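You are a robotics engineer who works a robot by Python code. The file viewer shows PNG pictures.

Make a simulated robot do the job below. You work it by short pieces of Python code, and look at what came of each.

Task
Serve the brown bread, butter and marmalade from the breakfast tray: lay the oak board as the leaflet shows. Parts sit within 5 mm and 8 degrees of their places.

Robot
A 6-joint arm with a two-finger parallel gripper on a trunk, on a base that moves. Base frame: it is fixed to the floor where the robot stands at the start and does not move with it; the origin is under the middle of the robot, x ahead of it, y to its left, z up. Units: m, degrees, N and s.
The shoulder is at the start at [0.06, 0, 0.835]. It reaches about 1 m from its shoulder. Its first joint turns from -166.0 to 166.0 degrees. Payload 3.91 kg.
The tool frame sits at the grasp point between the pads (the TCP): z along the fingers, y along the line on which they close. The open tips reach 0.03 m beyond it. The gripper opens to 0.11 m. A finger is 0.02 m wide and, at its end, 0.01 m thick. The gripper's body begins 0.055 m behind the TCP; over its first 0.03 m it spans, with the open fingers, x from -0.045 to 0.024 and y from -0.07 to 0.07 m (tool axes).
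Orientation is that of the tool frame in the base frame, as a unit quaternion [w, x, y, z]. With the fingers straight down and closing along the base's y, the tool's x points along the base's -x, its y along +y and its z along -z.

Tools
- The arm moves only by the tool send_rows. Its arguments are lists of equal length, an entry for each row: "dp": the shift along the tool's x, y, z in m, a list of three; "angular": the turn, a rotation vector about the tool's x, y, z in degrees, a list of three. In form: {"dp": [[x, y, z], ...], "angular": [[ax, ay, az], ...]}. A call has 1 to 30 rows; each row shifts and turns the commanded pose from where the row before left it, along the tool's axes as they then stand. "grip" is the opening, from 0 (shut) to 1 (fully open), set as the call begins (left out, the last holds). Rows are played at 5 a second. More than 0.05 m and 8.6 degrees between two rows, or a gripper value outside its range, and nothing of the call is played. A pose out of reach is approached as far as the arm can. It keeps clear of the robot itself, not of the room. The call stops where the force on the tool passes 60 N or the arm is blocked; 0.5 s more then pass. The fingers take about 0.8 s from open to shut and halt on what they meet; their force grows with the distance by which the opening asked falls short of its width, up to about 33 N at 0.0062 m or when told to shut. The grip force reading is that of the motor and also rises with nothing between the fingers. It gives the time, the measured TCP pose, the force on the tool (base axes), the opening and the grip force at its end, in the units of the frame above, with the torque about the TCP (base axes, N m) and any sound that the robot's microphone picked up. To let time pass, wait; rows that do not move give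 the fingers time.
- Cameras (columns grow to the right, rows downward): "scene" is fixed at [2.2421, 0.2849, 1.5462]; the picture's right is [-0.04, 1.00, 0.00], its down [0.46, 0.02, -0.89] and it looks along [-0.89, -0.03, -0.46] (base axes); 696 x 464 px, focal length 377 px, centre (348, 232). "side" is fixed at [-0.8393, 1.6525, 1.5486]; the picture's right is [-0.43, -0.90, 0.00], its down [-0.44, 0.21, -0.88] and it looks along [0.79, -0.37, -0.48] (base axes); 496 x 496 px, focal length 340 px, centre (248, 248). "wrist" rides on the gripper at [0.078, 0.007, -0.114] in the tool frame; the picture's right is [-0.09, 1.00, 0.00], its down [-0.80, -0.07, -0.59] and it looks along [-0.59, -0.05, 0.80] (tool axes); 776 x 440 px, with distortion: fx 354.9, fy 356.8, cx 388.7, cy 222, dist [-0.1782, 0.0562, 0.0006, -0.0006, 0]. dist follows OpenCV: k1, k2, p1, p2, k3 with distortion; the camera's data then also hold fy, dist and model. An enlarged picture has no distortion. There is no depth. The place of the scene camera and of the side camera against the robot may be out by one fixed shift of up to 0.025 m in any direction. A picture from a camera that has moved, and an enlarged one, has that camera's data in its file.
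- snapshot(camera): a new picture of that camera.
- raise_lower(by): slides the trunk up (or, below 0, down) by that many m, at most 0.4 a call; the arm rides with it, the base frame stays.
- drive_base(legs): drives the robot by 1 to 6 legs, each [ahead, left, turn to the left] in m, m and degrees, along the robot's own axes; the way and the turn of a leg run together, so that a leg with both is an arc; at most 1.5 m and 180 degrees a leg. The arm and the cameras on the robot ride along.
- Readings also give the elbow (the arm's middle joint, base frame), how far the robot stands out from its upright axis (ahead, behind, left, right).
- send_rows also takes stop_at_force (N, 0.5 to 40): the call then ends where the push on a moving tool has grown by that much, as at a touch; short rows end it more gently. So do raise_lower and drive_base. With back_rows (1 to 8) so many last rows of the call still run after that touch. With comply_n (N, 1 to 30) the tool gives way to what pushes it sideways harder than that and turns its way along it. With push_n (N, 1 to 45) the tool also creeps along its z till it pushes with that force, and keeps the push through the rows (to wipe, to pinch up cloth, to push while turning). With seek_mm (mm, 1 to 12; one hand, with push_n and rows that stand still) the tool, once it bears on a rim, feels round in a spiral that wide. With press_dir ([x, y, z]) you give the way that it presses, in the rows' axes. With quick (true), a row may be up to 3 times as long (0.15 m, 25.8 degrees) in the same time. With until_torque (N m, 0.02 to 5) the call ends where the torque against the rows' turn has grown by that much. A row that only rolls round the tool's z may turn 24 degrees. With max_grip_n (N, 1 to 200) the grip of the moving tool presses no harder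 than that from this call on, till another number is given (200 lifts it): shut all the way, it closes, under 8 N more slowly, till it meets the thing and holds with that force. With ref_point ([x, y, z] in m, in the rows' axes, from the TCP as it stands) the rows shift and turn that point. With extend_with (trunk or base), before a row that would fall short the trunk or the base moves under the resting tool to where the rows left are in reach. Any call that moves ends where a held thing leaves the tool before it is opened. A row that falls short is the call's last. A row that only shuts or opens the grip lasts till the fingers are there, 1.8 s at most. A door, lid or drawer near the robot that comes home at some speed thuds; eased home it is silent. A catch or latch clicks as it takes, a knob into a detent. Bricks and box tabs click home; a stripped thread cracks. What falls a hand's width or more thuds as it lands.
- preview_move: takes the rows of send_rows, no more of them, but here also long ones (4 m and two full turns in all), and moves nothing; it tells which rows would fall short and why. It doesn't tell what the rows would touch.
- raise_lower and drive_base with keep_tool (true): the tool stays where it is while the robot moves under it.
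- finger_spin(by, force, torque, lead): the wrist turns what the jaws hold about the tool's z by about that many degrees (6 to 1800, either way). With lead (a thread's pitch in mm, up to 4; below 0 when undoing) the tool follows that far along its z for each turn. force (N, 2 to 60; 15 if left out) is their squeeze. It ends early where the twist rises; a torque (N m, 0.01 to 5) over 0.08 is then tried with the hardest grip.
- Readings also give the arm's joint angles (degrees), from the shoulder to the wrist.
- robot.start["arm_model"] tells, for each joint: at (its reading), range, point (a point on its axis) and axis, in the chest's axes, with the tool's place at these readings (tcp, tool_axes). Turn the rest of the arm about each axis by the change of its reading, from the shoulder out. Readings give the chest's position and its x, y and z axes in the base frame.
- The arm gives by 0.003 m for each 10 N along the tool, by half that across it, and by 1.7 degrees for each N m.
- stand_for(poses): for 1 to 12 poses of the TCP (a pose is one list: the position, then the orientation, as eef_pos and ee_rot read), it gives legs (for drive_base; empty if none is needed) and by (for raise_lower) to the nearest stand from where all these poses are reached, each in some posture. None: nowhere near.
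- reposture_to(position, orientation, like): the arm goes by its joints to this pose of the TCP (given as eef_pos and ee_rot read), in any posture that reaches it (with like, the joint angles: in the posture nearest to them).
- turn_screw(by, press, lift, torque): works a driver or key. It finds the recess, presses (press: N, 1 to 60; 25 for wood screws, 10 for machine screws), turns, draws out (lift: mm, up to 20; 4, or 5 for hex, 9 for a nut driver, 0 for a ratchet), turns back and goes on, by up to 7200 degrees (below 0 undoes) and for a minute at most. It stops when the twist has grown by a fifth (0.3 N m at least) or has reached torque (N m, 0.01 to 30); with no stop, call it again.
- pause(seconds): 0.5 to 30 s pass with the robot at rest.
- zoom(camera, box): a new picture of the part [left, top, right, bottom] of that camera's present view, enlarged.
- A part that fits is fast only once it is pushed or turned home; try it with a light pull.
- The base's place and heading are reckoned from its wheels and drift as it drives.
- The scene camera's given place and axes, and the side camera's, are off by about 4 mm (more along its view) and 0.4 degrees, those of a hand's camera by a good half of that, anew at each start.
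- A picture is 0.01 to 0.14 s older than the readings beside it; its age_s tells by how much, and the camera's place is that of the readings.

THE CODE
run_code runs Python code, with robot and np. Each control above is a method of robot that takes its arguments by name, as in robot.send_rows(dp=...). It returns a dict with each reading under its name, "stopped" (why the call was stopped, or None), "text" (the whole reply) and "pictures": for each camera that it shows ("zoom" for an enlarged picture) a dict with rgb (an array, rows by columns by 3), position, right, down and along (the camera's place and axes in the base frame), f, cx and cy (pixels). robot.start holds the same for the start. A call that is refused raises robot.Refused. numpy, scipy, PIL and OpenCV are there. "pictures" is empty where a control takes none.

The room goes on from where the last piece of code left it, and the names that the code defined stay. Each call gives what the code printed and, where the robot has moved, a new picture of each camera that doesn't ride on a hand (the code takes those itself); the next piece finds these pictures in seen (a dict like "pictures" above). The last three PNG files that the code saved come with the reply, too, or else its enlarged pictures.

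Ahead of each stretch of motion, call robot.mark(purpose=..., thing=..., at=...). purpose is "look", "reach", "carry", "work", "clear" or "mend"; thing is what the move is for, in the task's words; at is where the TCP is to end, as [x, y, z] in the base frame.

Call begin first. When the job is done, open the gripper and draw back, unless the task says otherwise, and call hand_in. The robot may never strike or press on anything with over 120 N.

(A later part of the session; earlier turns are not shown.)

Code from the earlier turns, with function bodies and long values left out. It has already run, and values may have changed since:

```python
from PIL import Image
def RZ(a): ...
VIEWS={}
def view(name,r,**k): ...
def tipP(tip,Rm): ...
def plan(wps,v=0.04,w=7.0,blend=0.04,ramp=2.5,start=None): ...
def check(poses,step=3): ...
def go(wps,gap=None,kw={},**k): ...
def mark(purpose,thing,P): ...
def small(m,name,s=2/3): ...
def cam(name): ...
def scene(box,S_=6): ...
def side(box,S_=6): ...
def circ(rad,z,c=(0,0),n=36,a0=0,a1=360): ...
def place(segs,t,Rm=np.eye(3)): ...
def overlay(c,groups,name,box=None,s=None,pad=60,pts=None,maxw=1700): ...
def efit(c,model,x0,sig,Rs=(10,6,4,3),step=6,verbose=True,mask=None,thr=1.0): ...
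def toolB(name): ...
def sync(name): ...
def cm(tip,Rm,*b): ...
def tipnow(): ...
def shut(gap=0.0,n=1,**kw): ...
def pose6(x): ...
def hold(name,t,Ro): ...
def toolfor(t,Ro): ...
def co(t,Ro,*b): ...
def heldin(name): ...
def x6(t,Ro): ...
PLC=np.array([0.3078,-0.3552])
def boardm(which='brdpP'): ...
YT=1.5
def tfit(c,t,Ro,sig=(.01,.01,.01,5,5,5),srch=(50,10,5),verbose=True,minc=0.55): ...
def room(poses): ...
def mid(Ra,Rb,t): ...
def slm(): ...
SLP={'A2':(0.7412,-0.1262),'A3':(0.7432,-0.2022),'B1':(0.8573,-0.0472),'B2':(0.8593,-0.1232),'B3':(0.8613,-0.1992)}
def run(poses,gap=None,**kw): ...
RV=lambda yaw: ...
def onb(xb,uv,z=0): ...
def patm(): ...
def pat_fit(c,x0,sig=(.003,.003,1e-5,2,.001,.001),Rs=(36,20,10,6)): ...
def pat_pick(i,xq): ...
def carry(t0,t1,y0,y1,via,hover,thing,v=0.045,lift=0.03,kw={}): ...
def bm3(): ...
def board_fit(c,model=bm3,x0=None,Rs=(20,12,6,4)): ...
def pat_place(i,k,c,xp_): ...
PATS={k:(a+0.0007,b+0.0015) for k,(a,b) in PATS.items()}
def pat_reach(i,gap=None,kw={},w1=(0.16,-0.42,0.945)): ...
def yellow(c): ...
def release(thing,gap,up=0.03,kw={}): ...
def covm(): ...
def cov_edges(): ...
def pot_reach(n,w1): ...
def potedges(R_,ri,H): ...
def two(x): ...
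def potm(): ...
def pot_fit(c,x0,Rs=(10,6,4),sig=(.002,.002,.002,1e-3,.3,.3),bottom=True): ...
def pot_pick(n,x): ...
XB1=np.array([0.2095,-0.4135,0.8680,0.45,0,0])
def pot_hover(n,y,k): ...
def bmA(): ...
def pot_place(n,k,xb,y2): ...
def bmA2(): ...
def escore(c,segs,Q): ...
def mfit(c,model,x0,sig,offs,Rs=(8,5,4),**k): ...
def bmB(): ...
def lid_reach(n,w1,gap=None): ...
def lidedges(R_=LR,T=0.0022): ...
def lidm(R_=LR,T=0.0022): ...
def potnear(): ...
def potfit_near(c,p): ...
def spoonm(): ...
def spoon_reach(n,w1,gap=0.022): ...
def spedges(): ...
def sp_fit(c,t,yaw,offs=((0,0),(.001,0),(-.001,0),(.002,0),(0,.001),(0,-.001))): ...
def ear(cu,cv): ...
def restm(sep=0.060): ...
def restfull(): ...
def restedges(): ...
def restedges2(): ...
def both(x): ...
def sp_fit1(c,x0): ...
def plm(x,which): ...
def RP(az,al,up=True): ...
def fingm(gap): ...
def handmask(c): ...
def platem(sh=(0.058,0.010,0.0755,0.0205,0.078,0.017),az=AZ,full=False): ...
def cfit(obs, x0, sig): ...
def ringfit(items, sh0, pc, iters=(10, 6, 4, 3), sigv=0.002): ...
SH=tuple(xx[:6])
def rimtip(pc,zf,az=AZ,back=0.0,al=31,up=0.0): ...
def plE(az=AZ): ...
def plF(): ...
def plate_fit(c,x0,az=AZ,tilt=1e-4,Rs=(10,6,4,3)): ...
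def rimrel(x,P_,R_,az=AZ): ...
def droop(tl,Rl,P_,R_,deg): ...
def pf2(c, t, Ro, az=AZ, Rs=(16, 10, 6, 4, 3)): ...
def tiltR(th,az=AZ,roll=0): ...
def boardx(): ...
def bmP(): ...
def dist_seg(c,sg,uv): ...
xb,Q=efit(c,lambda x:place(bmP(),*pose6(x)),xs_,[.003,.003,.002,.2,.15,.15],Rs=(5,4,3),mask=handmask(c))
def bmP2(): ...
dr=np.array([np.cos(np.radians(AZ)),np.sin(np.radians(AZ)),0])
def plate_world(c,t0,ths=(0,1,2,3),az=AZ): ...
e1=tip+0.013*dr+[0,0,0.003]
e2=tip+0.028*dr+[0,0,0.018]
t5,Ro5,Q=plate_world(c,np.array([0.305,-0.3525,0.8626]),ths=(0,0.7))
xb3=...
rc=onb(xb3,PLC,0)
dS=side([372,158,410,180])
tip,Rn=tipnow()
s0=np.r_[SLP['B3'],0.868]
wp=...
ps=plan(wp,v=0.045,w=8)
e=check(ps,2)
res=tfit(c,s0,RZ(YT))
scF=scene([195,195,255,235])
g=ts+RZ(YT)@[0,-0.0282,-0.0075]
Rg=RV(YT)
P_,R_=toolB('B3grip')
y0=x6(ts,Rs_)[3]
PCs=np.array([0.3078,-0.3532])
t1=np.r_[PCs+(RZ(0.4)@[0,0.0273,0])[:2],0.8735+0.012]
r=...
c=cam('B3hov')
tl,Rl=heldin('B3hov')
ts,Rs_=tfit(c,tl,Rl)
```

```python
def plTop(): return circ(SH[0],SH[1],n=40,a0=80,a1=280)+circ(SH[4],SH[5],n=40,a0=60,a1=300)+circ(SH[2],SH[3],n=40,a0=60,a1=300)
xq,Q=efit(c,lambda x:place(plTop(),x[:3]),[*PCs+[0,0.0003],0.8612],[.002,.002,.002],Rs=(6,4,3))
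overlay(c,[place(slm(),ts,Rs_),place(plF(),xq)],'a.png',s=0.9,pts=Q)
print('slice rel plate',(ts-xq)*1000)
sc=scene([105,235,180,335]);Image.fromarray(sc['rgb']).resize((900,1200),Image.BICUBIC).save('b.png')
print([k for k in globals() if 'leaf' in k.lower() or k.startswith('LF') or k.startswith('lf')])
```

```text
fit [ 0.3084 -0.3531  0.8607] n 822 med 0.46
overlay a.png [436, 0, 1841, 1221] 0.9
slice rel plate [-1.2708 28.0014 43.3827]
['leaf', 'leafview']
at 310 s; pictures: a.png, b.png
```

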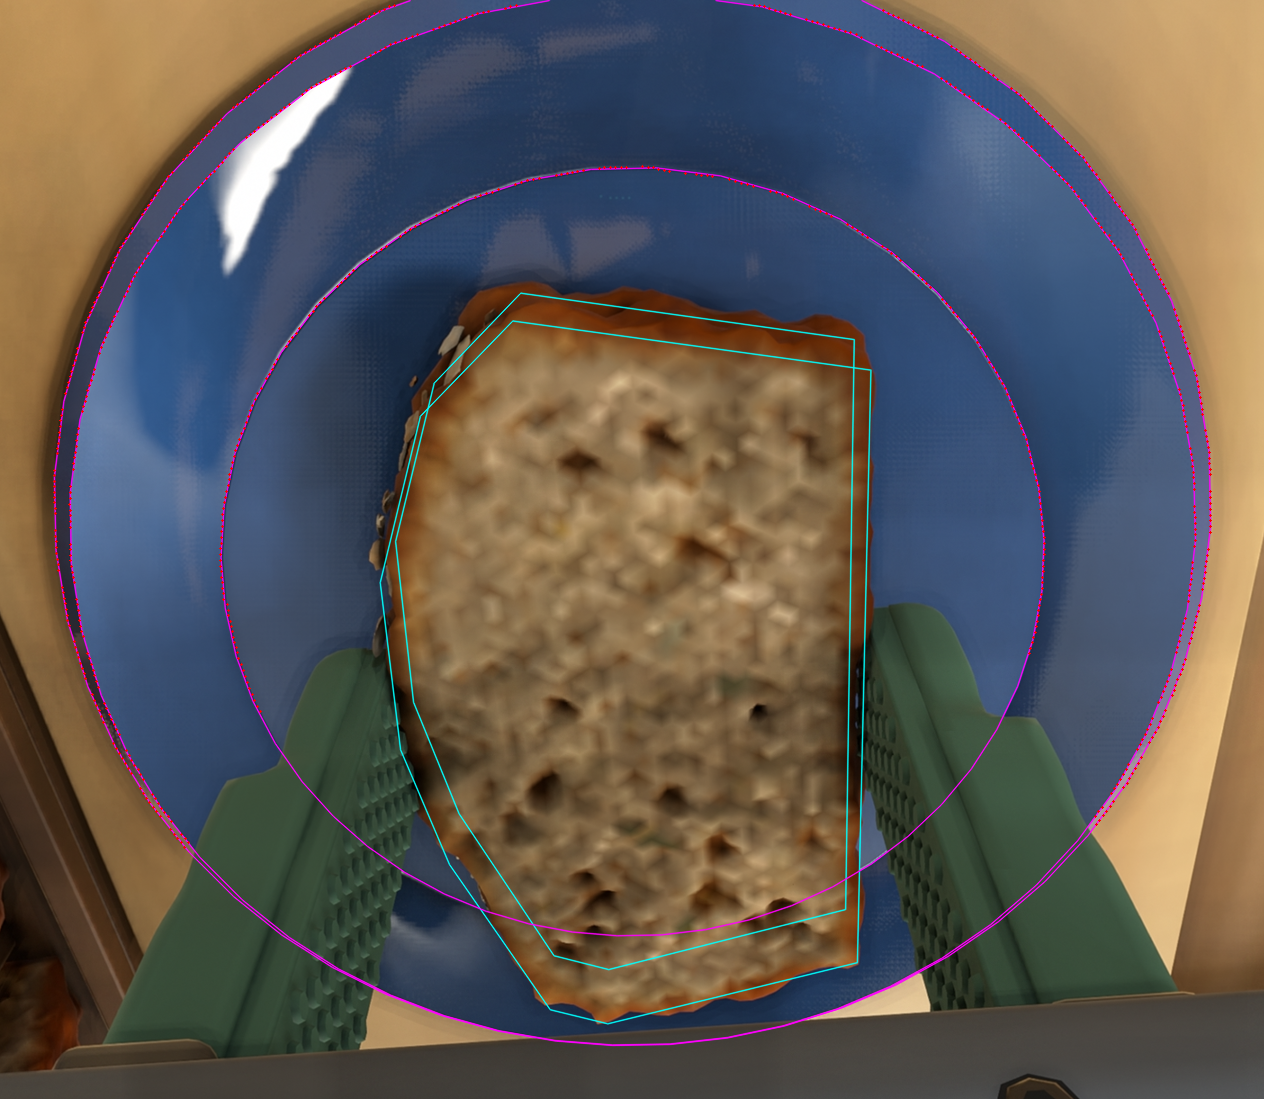

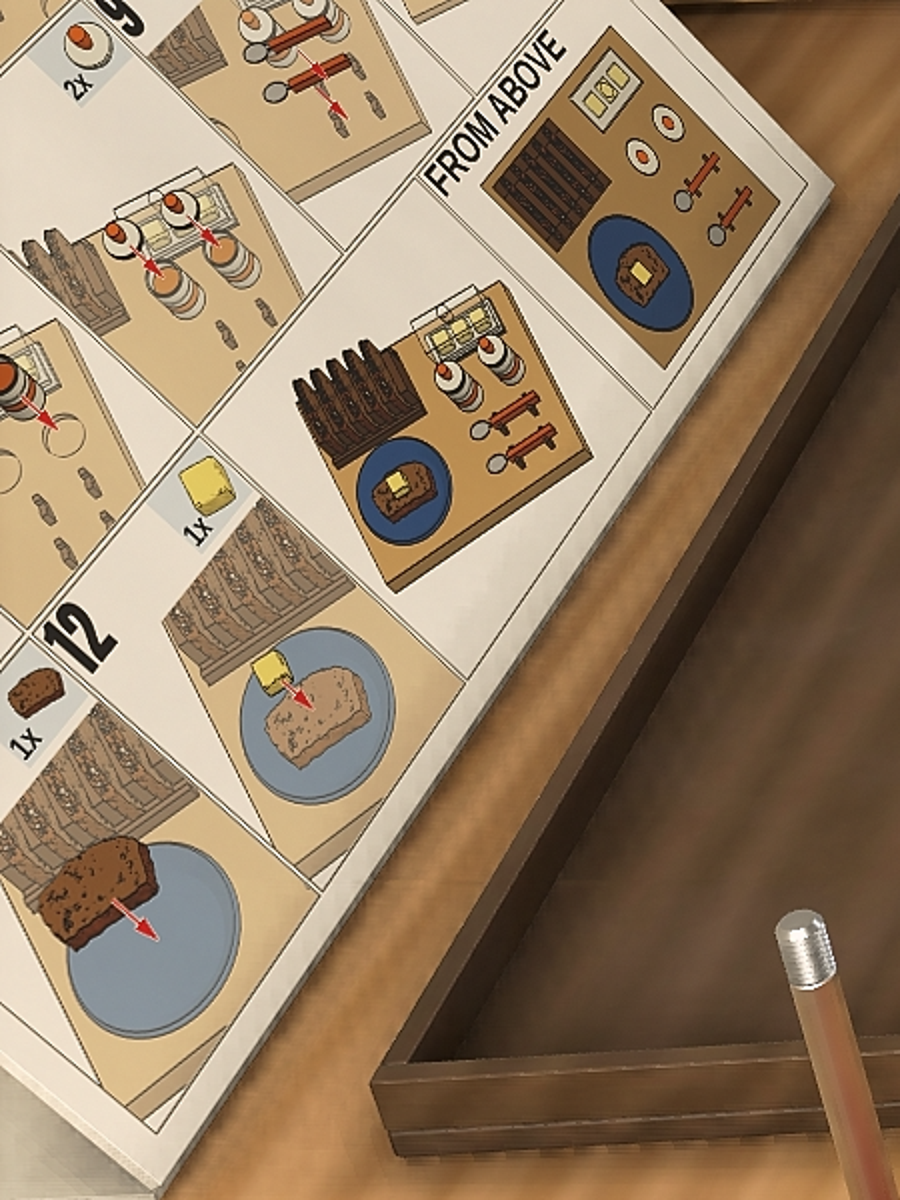

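```python
sync('B3hov');hold('B3hov',ts,RZ(x6(ts,Rs_)[3]))
t=np.array([xq[0]+0.0002,xq[1]+0.0274,0.8805])
mark('carry','slice of brown bread',toolfor(t+[0,0,0.004],0.4)[0])
r=go([co(t+[0,0,0.014],0.4,0.003),co(t,0.4)],v=0.006,ramp=1.2,kw=dict(stop_at_force=2.5))
view('B3dn',r,xr=(-0.8,0.9),yr=(-0.68,0.2));c=cam('B3dn')
tl,Rl=heldin('B3dn');ts,Rs_=tfit(c,tl,Rl);print(x6(ts,Rs_))
xq,Q=efit(c,lambda x:place(plTop(),x[:3]),xq,[.002,.002,.002],Rs=(12,6,4,3))
print('slice rel plate',(ts-xq)*1000)
overlay(c,[place(slm(),ts,Rs_),place(plF(),xq)],'a.png',s=0.7,pts=Q)
scF=scene([195,195,245,232]);Image.fromarray(scF['rgb']).resize((1200,888),Image.BICUBIC).save('b.png')
```

```text
t 312.0 | tip [ 307.4 -354.6  878.3] m-c [-0.6 -0.8  5.2] [ 0.25  0.73 -0.1 ] F [-0.2 -0.4 -1. ] T [-0.01 -0.02 -0.02] gap 0.0562 gf 9.3
    ['stopped in row 6: the force on the tool changed by as much as was asked; the commanded pose now lies on the ro']
slice [ 310.2 -326.6  884.9] turn from guess [-0.22 -0.22  0.  ] shift [ 0.  0. -0.] n 59 med 0.75
[ 0.3102 -0.3266  0.8849  0.1941 -0.1557 -0.24  ]
fit [ 0.3085 -0.3537  0.8612] n 865 med 0.49
slice rel plate [ 1.6841 27.0596 23.761 ]
overlay a.png [367, 0, 1924, 1249] 0.7
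at 312 s; pictures: scene, side, a.png, b.png
```

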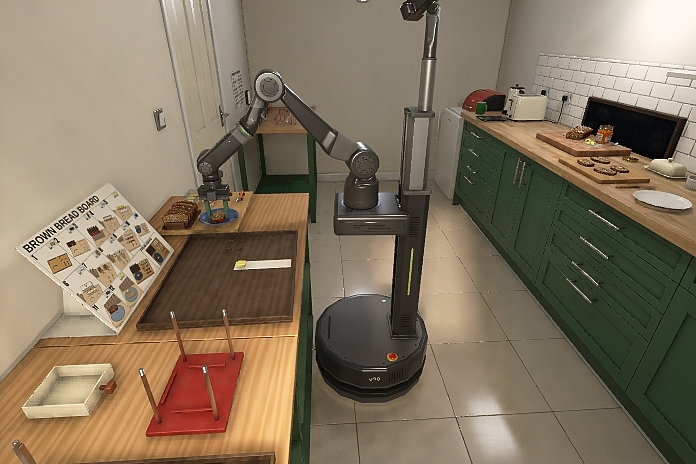

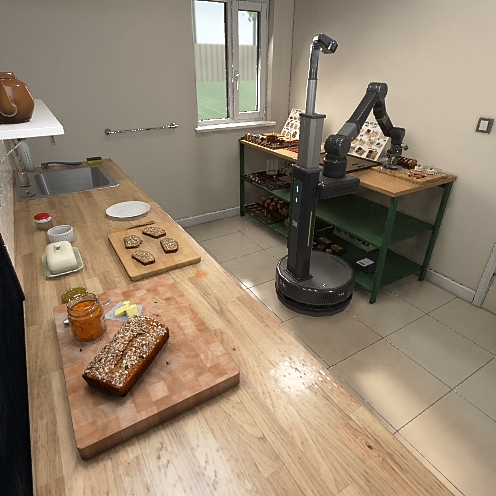

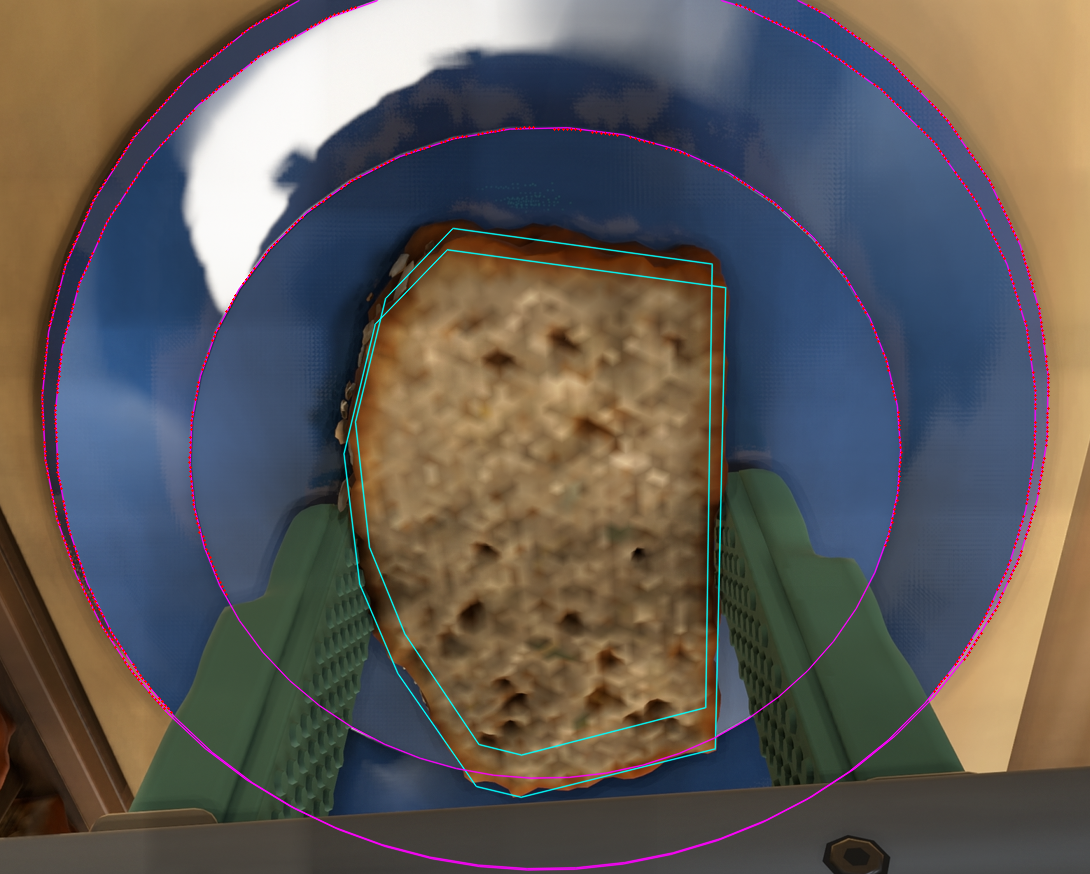

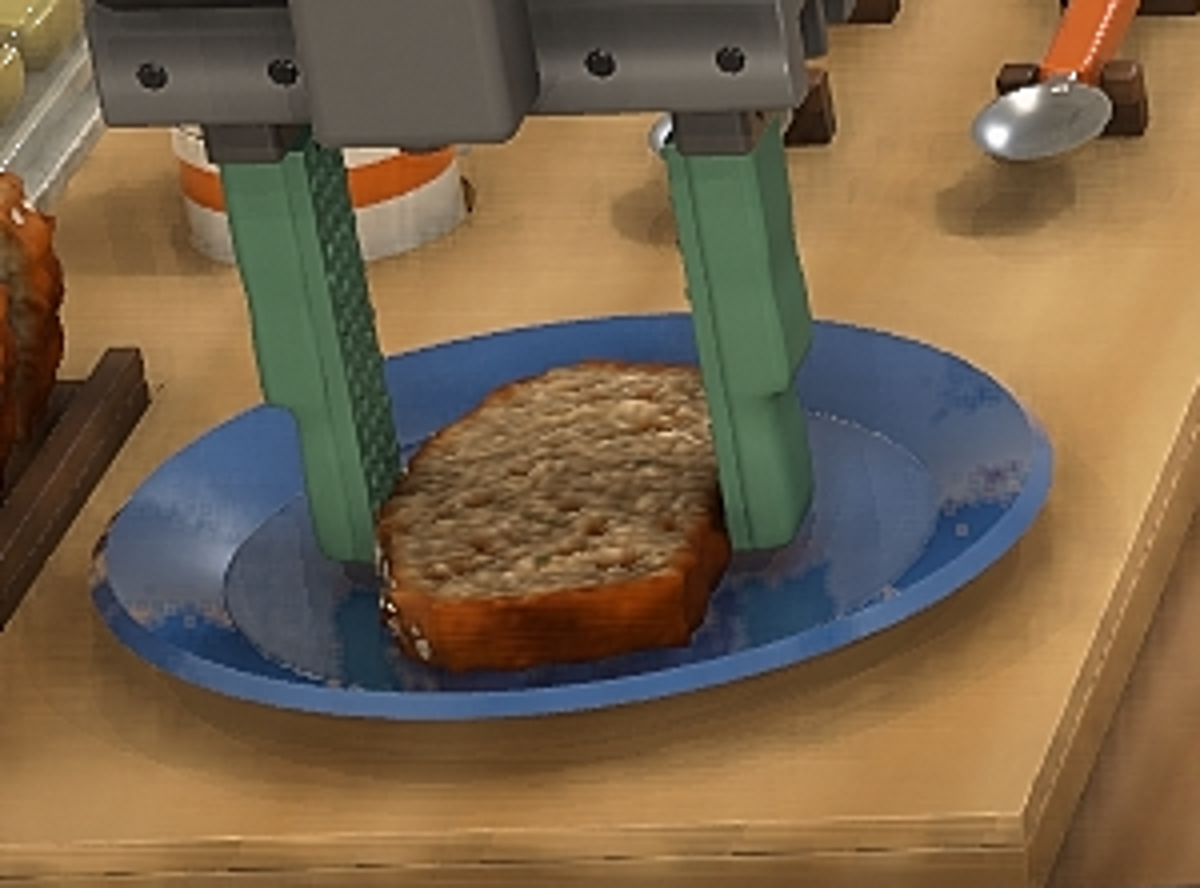

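```python
sync('B3dn')
r=release('slice of brown bread',0.066,up=0.026,kw=dict(max_grip_n=14))
view('B3out',r,xr=(-0.8,0.9),yr=(-0.68,0.2));c=cam('B3out')
ts,Rs_=tfit(c,ts,Rs_);xq,Q=efit(c,lambda x:place(plTop(),x[:3]),xq,[.002,.002,.002],Rs=(14,8,4,3));print('slice rel plate',(ts-xq)*1000,x6(ts,Rs_))
SLF=(ts.copy(),Rs_.copy(),xq.copy())
overlay(c,[place(slm(),ts,Rs_),place(plF(),xq)],'a.png',s=0.7,pts=Q)
xp4=pat_reach(4,gap=0.040,w1=(0.35,-0.33,0.935))
print(xp4,toolB('p4pre'))
```

```text
t 313.5 | tip [ 308.1 -356.   904.5] m-c [-1.5 -1.2  1. ] [ 0.25  0.73 -0.1 ] F [ 0.   0.1 -0.1] T [0.02 0.03 0.01] gap 0.0665 gf 0.0
slice [ 309.7 -326.2  886.2] turn from guess [ 0.15  0.27 -0.02] shift [-0.5  0.5  1.3] n 60 med 0.54
fit [ 0.3088 -0.3534  0.8623] n 734 med 0.49
slice rel plate [ 0.9293 27.2689 23.9557] [ 0.3097 -0.3262  0.8862  0.1787 -0.0032  0.03  ]
overlay a.png [462, 0, 1837, 1182] 0.7
rows 11 min [-49.  47.  74.   0.  48. -82.] max [-12.  53.  81.   1.  53. -46.] end [-49.  53.  78.   0.  48. -46.] err 0.0
t 317.5 | tip [ 645.2 -205.   886. ] m-c [-2.2 -1.  -1.2] [0.31 0.81 0.27] F [-0.9  0.   0.6] T [0.04 0.03 0.03] gap 0.0403 gf 0.0
fit [ 0.6467 -0.2026  0.8667  1.3997 -0.      0.    ] n 182 med 0.99
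overlay c.png [0, 0, 1987, 1192] 0.5
[ 0.6467 -0.2026  0.8667  1.3997 -0.      0.    ] (array([ 0.6461, -0.2032,  0.9139]), array([[-0.9995, -0.0325, -0.0023],
       [-0.0325,  0.9995,  0.0006],
       [ 0.0023,  0.0006, -1.    ]]))
at 318 s; pictures: scene, side, a.png, c.png
```

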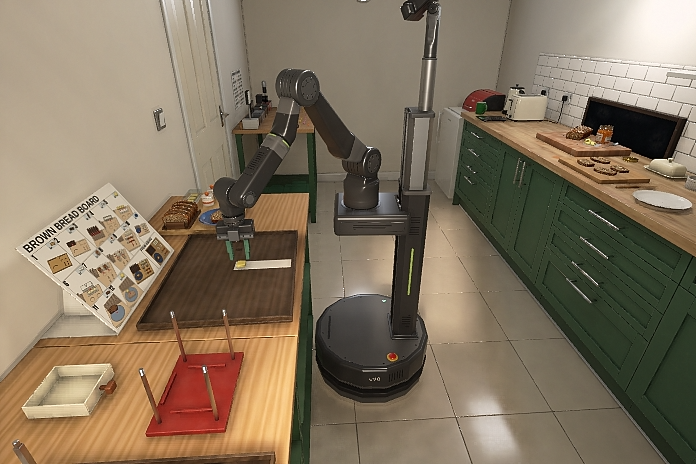

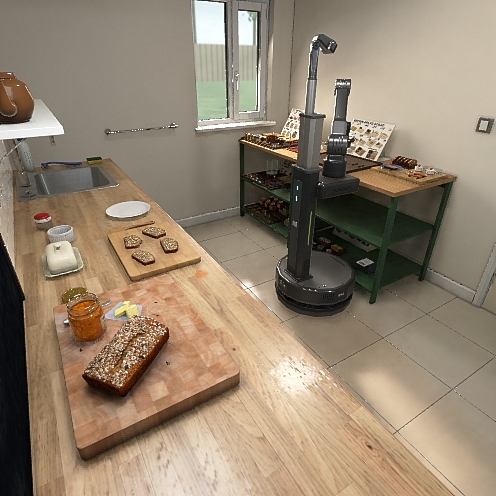

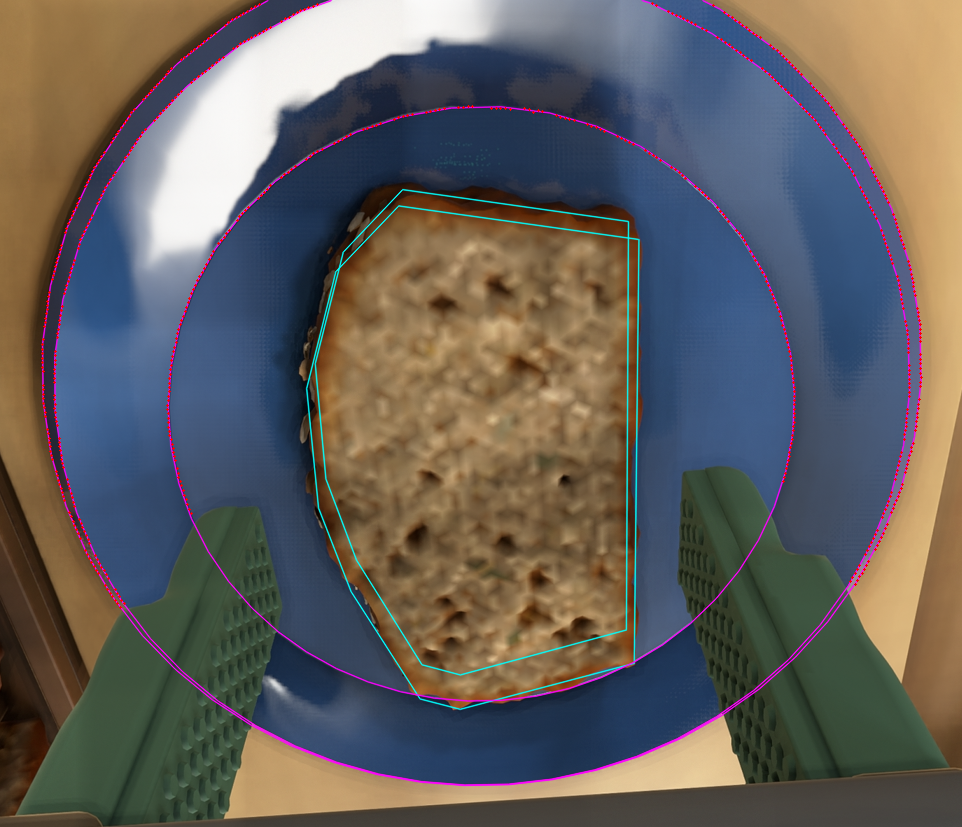

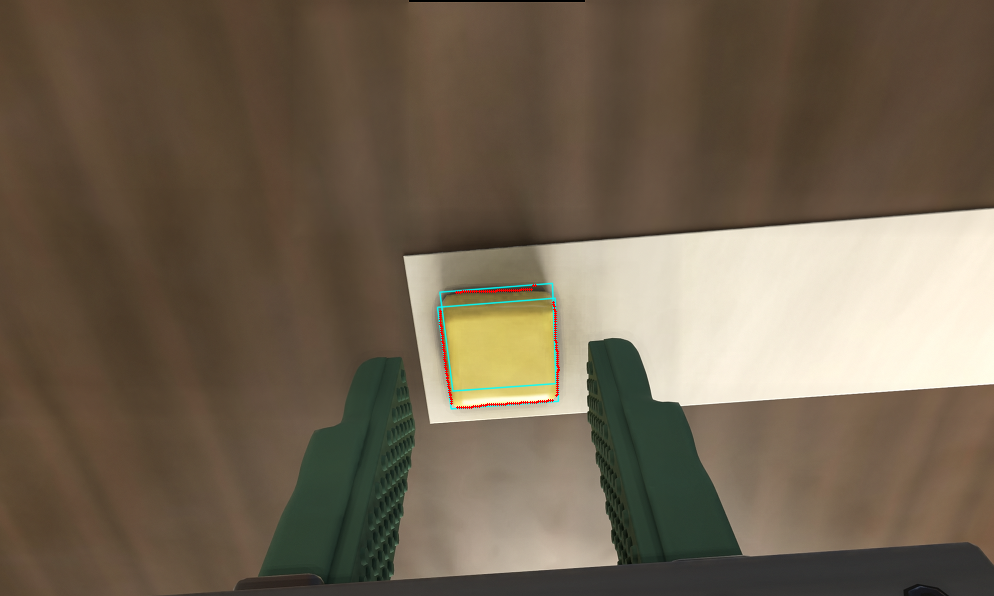

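```python
mark('reach','butter pat',tipP(xp4[:3]+[0,0,-0.0035],RV(YT)))
xg=pat_pick(4,xp4)
t1=np.array([0.3090,-0.3534,0.8855+0.0095])
r=carry(xg[:3],t1,YT,0.4,[np.array([0.55,-0.245,0.935])],0.010,'butter pat',lift=0.03)
view('p4hov',r,xr=(-0.8,0.9),yr=(-0.68,0.2));c=cam('p4hov')
tl,Rl=heldin('p4hov');xh,Qp=pat_fit(c,x6(tl,Rl),Rs=(20,12,8,6));print(x6(tl,Rl),xh)
xq,Q=efit(c,lambda x:place(plTop(),x[:3]),SLF[2],[.002,.002,.002],Rs=(14,8,4,3));print('pat rel plate',(xh[:3]-xq)*1000)
overlay(c,[place(patm(),*pose6(xh)),place(plF(),xq),place(slm(),SLF[0]-SLF[2]+xq,SLF[1])],'a.png',s=0.9,pts=np.r_[Q,Qp])
```

```text
step [  0.7043   0.6006 -20.7172]
t 318.8 | tip [ 648.1 -202.2  863.5] m-c [1.3 0.7 0.3] [-0.13  0.62  0.17] F [-0.3  0.5 -0.4] T [0.   0.02 0.01] gap 0.0403 gf 0.0
t 321.4 | tip [ 647.8 -201.9  863.8] m-c [0.8 0.7 0.6] [0.32 0.25 0.17] F [-0.4 -0.1 -0.4] T [-0.01 -0.01 -0.03] gap 0.027 gf 3.7
    ['mean force: [0.0, -0.05, -0.16]']
fit [ 0.6478 -0.2012  0.8667 -1.0824 -0.      0.    ] n 99 med 0.83
tip rel pat [-1.6106 -0.9847 -2.3409]
overlay b.png [671, 442, 1331, 1103] 1
rows 12 min [-49.  46.  73.   0.  46. -83.] max [-11.  54.  82.   1.  55. -45.] end [-11.  53.  73.   1.  53. -83.] err 0.0
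t 325.0 | tip [ 308.9 -356.9  903.4] m-c [ 1.7 -2.3  0.7] [-0.12  0.74  0.35] F [ 0.1  0.1 -0.2] T [-0.01 -0.01 -0.01] gap 0.0272 gf 4.0
fit [ 0.3113 -0.358   0.9056  0.7421 -0.376   0.2815] n 80 med 0.62
[ 0.3112 -0.3569  0.9056  0.4454 -0.376   0.2815] [ 0.3113 -0.358   0.9056  0.7421 -0.376   0.2815]
fit [ 0.3093 -0.3544  0.8613] n 786 med 0.49
pat rel plate [ 2.0289 -3.6613 44.3696]
overlay a.png [480, 0, 1858, 1182] 0.9
at 325 s; pictures: scene, side, b.png, a.png
```

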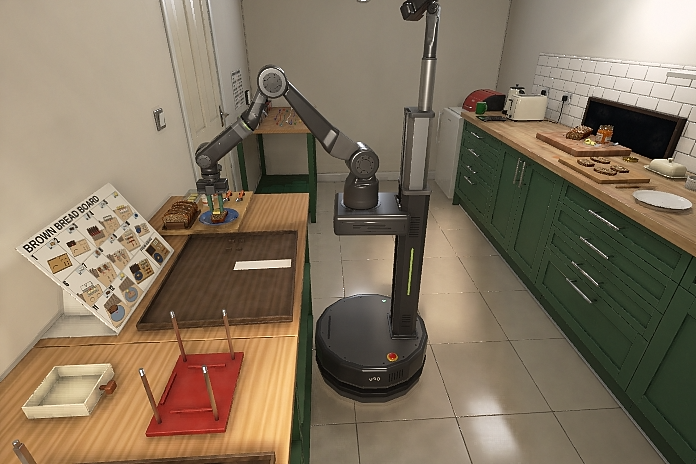

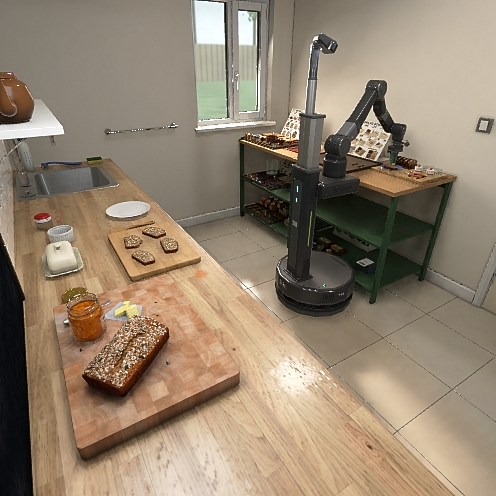

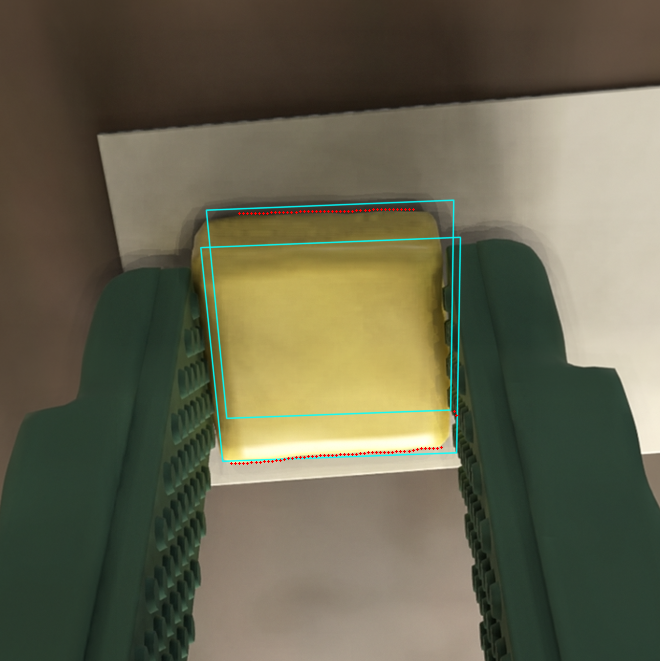

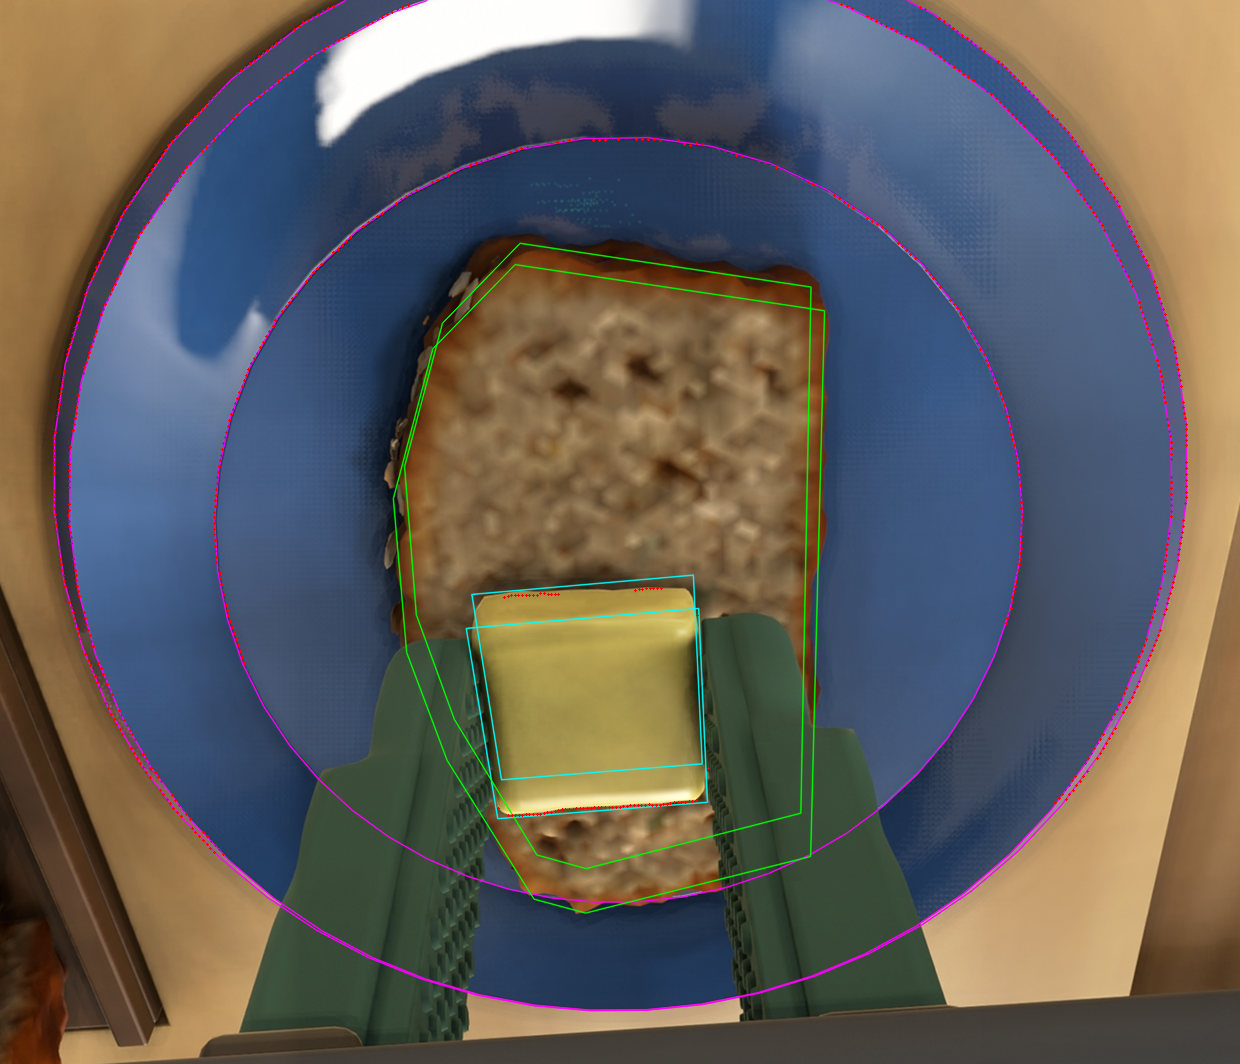

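```python
sync('p4hov');hold('p4hov',xh[:3],RZ(x6(tl,Rl)[3]))
t=np.array([xq[0]+0.0002,xq[1],0.8915])
mark('carry','butter pat',toolfor(t+[0,0,0.003],0.4)[0])
r=go([co(t+[0,0,0.009],0.4,0.002),co(t,0.4)],v=0.004,ramp=1.2,kw=dict(stop_at_force=2.0))
view('p4dn',r,xr=(-0.8,0.9),yr=(-0.68,0.2));c=cam('p4dn')
tl,Rl=heldin('p4dn');xh,Qp=pat_fit(c,x6(tl,Rl),Rs=(20,12,8,6));print(x6(tl,Rl),xh)
xq,Q=efit(c,lambda x:place(plTop(),x[:3]),xq,[.002,.002,.002],Rs=(14,8,4,3));print('pat rel plate',(tl-xq)*1000)
overlay(c,[place(patm(),tl,Rl),place(plF(),xq),place(slm(),SLF[0]-SLF[2]+xq,SLF[1])],'a.png',s=0.7,pts=np.r_[Q,Qp])
scF=scene([195,195,245,232]);Image.fromarray(scF['rgb']).resize((1200,888),Image.BICUBIC).save('b.png')
```

```text
t 326.7 | tip [ 306.9 -353.5  893.4] m-c [-0.7  0.7  4.2] [-0.12  0.74  0.4 ] F [0.4 0.5 0.1] T [-0.03  0.03  0.01] gap 0.0272 gf 4.5
    ['stopped in row 6: the force on the tool changed by as much as was asked; the commanded pose now lies on the ro']
fit [ 0.3092 -0.352   0.8957 -0.1043  0.0901  0.0487] n 97 med 0.99
[ 0.3093 -0.3522  0.8957  0.5933  0.0901  0.0487] [ 0.3092 -0.352   0.8957 -0.1043  0.0901  0.0487]
fit [ 0.308  -0.3525  0.8617] n 843 med 0.48
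pat rel plate [ 1.326   0.3573 34.0024]
overlay a.png [416, 0, 1854, 1234] 0.7
at 327 s; pictures: scene, side, a.png, b.png
```

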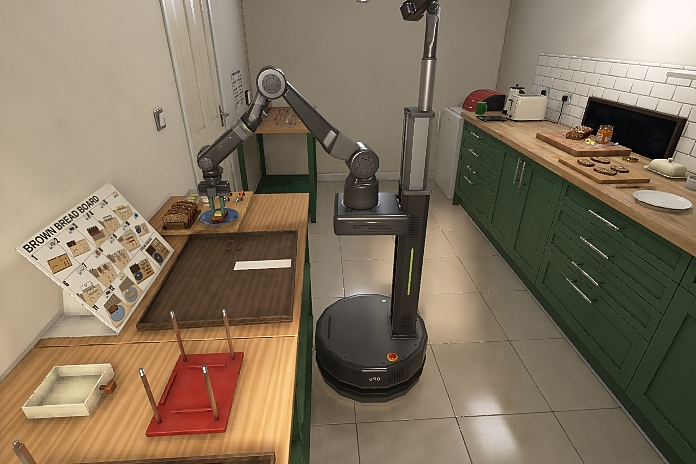

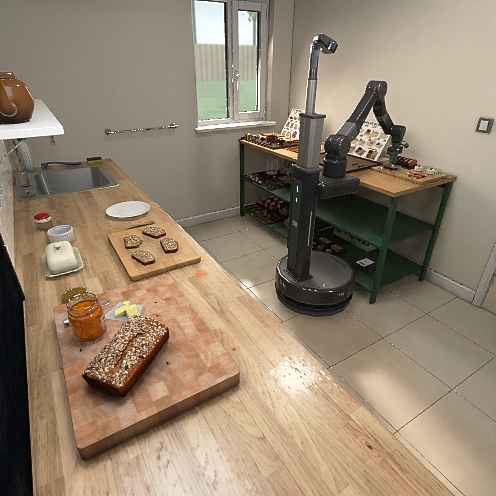

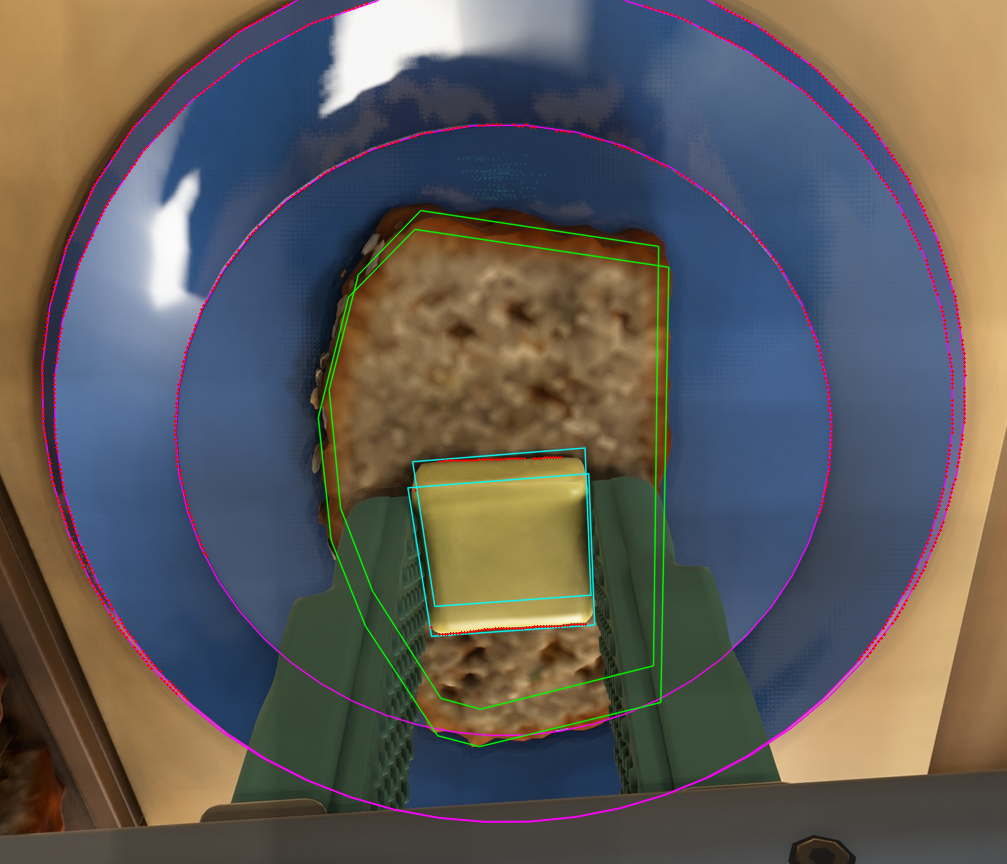

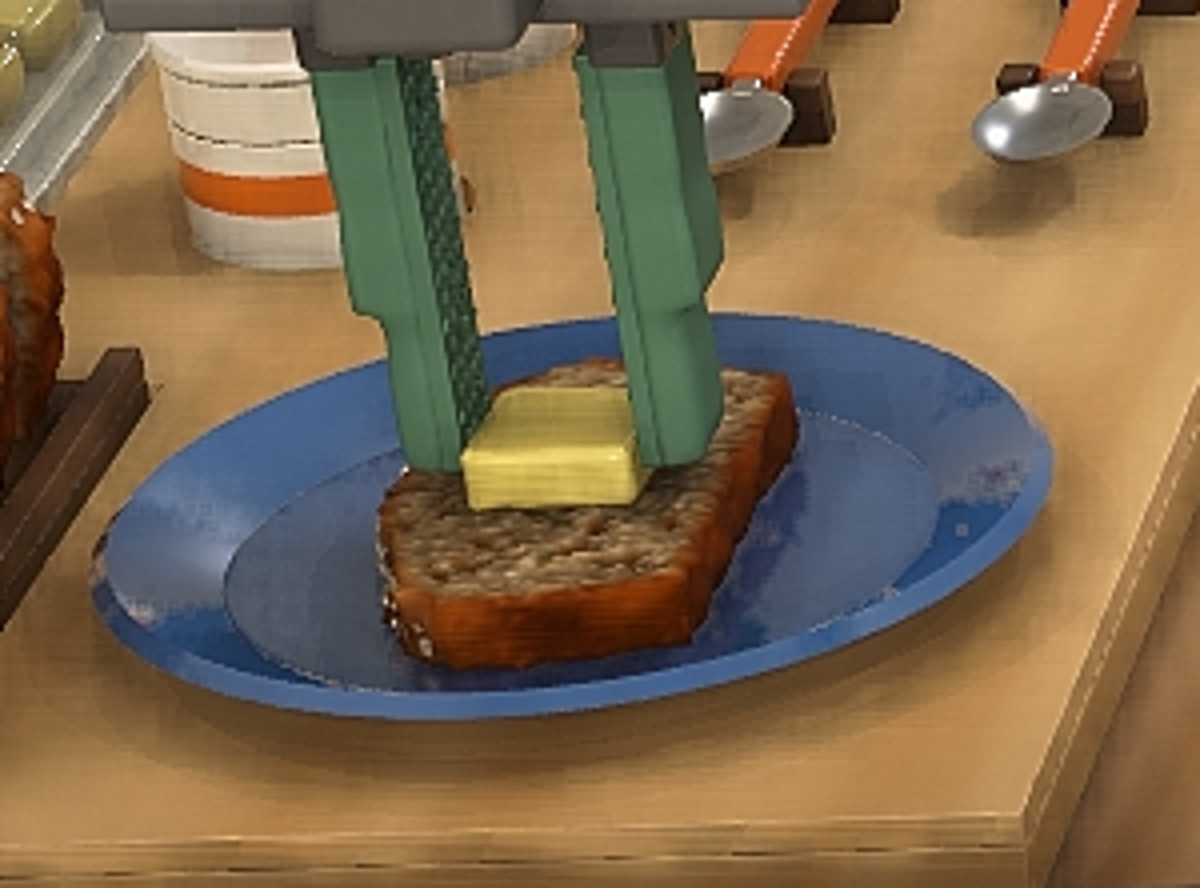

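```python
sync('p4dn')
r=release('butter pat',0.038,up=0.026,kw=dict(max_grip_n=14))
view('p4out',r,xr=(-0.8,0.9),yr=(-0.68,0.2));c=cam('p4out')
xh,Qp=pat_fit(c,x6(tl,Rl),Rs=(20,12,8,6));xq,Q=efit(c,lambda x:place(plTop(),x[:3]),xq,[.002,.002,.002],Rs=(14,8,4,3));print('pat rel plate',(xh[:3]-xq)*1000,xh[3])
tip,Rn=tipnow();e_=np.array([0.14,-0.23,1.07])
ps=plan([cm(tip+[-0.01,0.012,0.06],Rn,0.04),cm(e_,Rn)],v=0.04);assert check(ps)<1
mark('clear','oak board',tipP(e_,Rn))
r=run(ps,gap=0.11,max_grip_n=200)
view('final',r,xr=(-1.1,0.6),yr=(-0.68,0.2));c=cam('final')
small(VIEWS['final'],'a.png',0.7)
scF=scene([155,180,260,240]);Image.fromarray(scF['rgb']).resize((1680,960),Image.BICUBIC).save('b.png')
dS=side([368,150,452,192]);Image.fromarray(dS['rgb']).resize((1680,840),Image.BICUBIC).save('c.png')
```

```text
t 328.3 | tip [ 306.9 -351.5  919.5] m-c [-0.6  0.6  0.2] [-0.12  0.62 -0.06] F [ 0.2 -0.5 -0.6] T [-0.02 -0.01 -0.02] gap 0.0381 gf 0.0
fit [ 0.3087 -0.3519  0.8957 -0.0571  0.0901  0.0487] n 177 med 0.78
fit [ 0.3079 -0.3527  0.8623] n 741 med 0.48
pat rel plate [ 0.7655  0.8801 33.3906] -0.057116656998281834
rows 10 min [ -11.   29.   74.    1.   55. -101.] max [  8.  51.  85.   1.  66. -83.] end [   8.   29.   85.    1.   66. -101.] err 0.0
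t 330.9 | tip [ 140.8 -229.8 1072.7] m-c [0.7 0.1 2.7] [0.1 0.5 0.4] F [-0.3  0.2  0.3] T [-0.02 -0.02 -0.01] gap 0.1101 gf 0.1
at 331 s; pictures: scene, side, a.png, b.png, c.png
```

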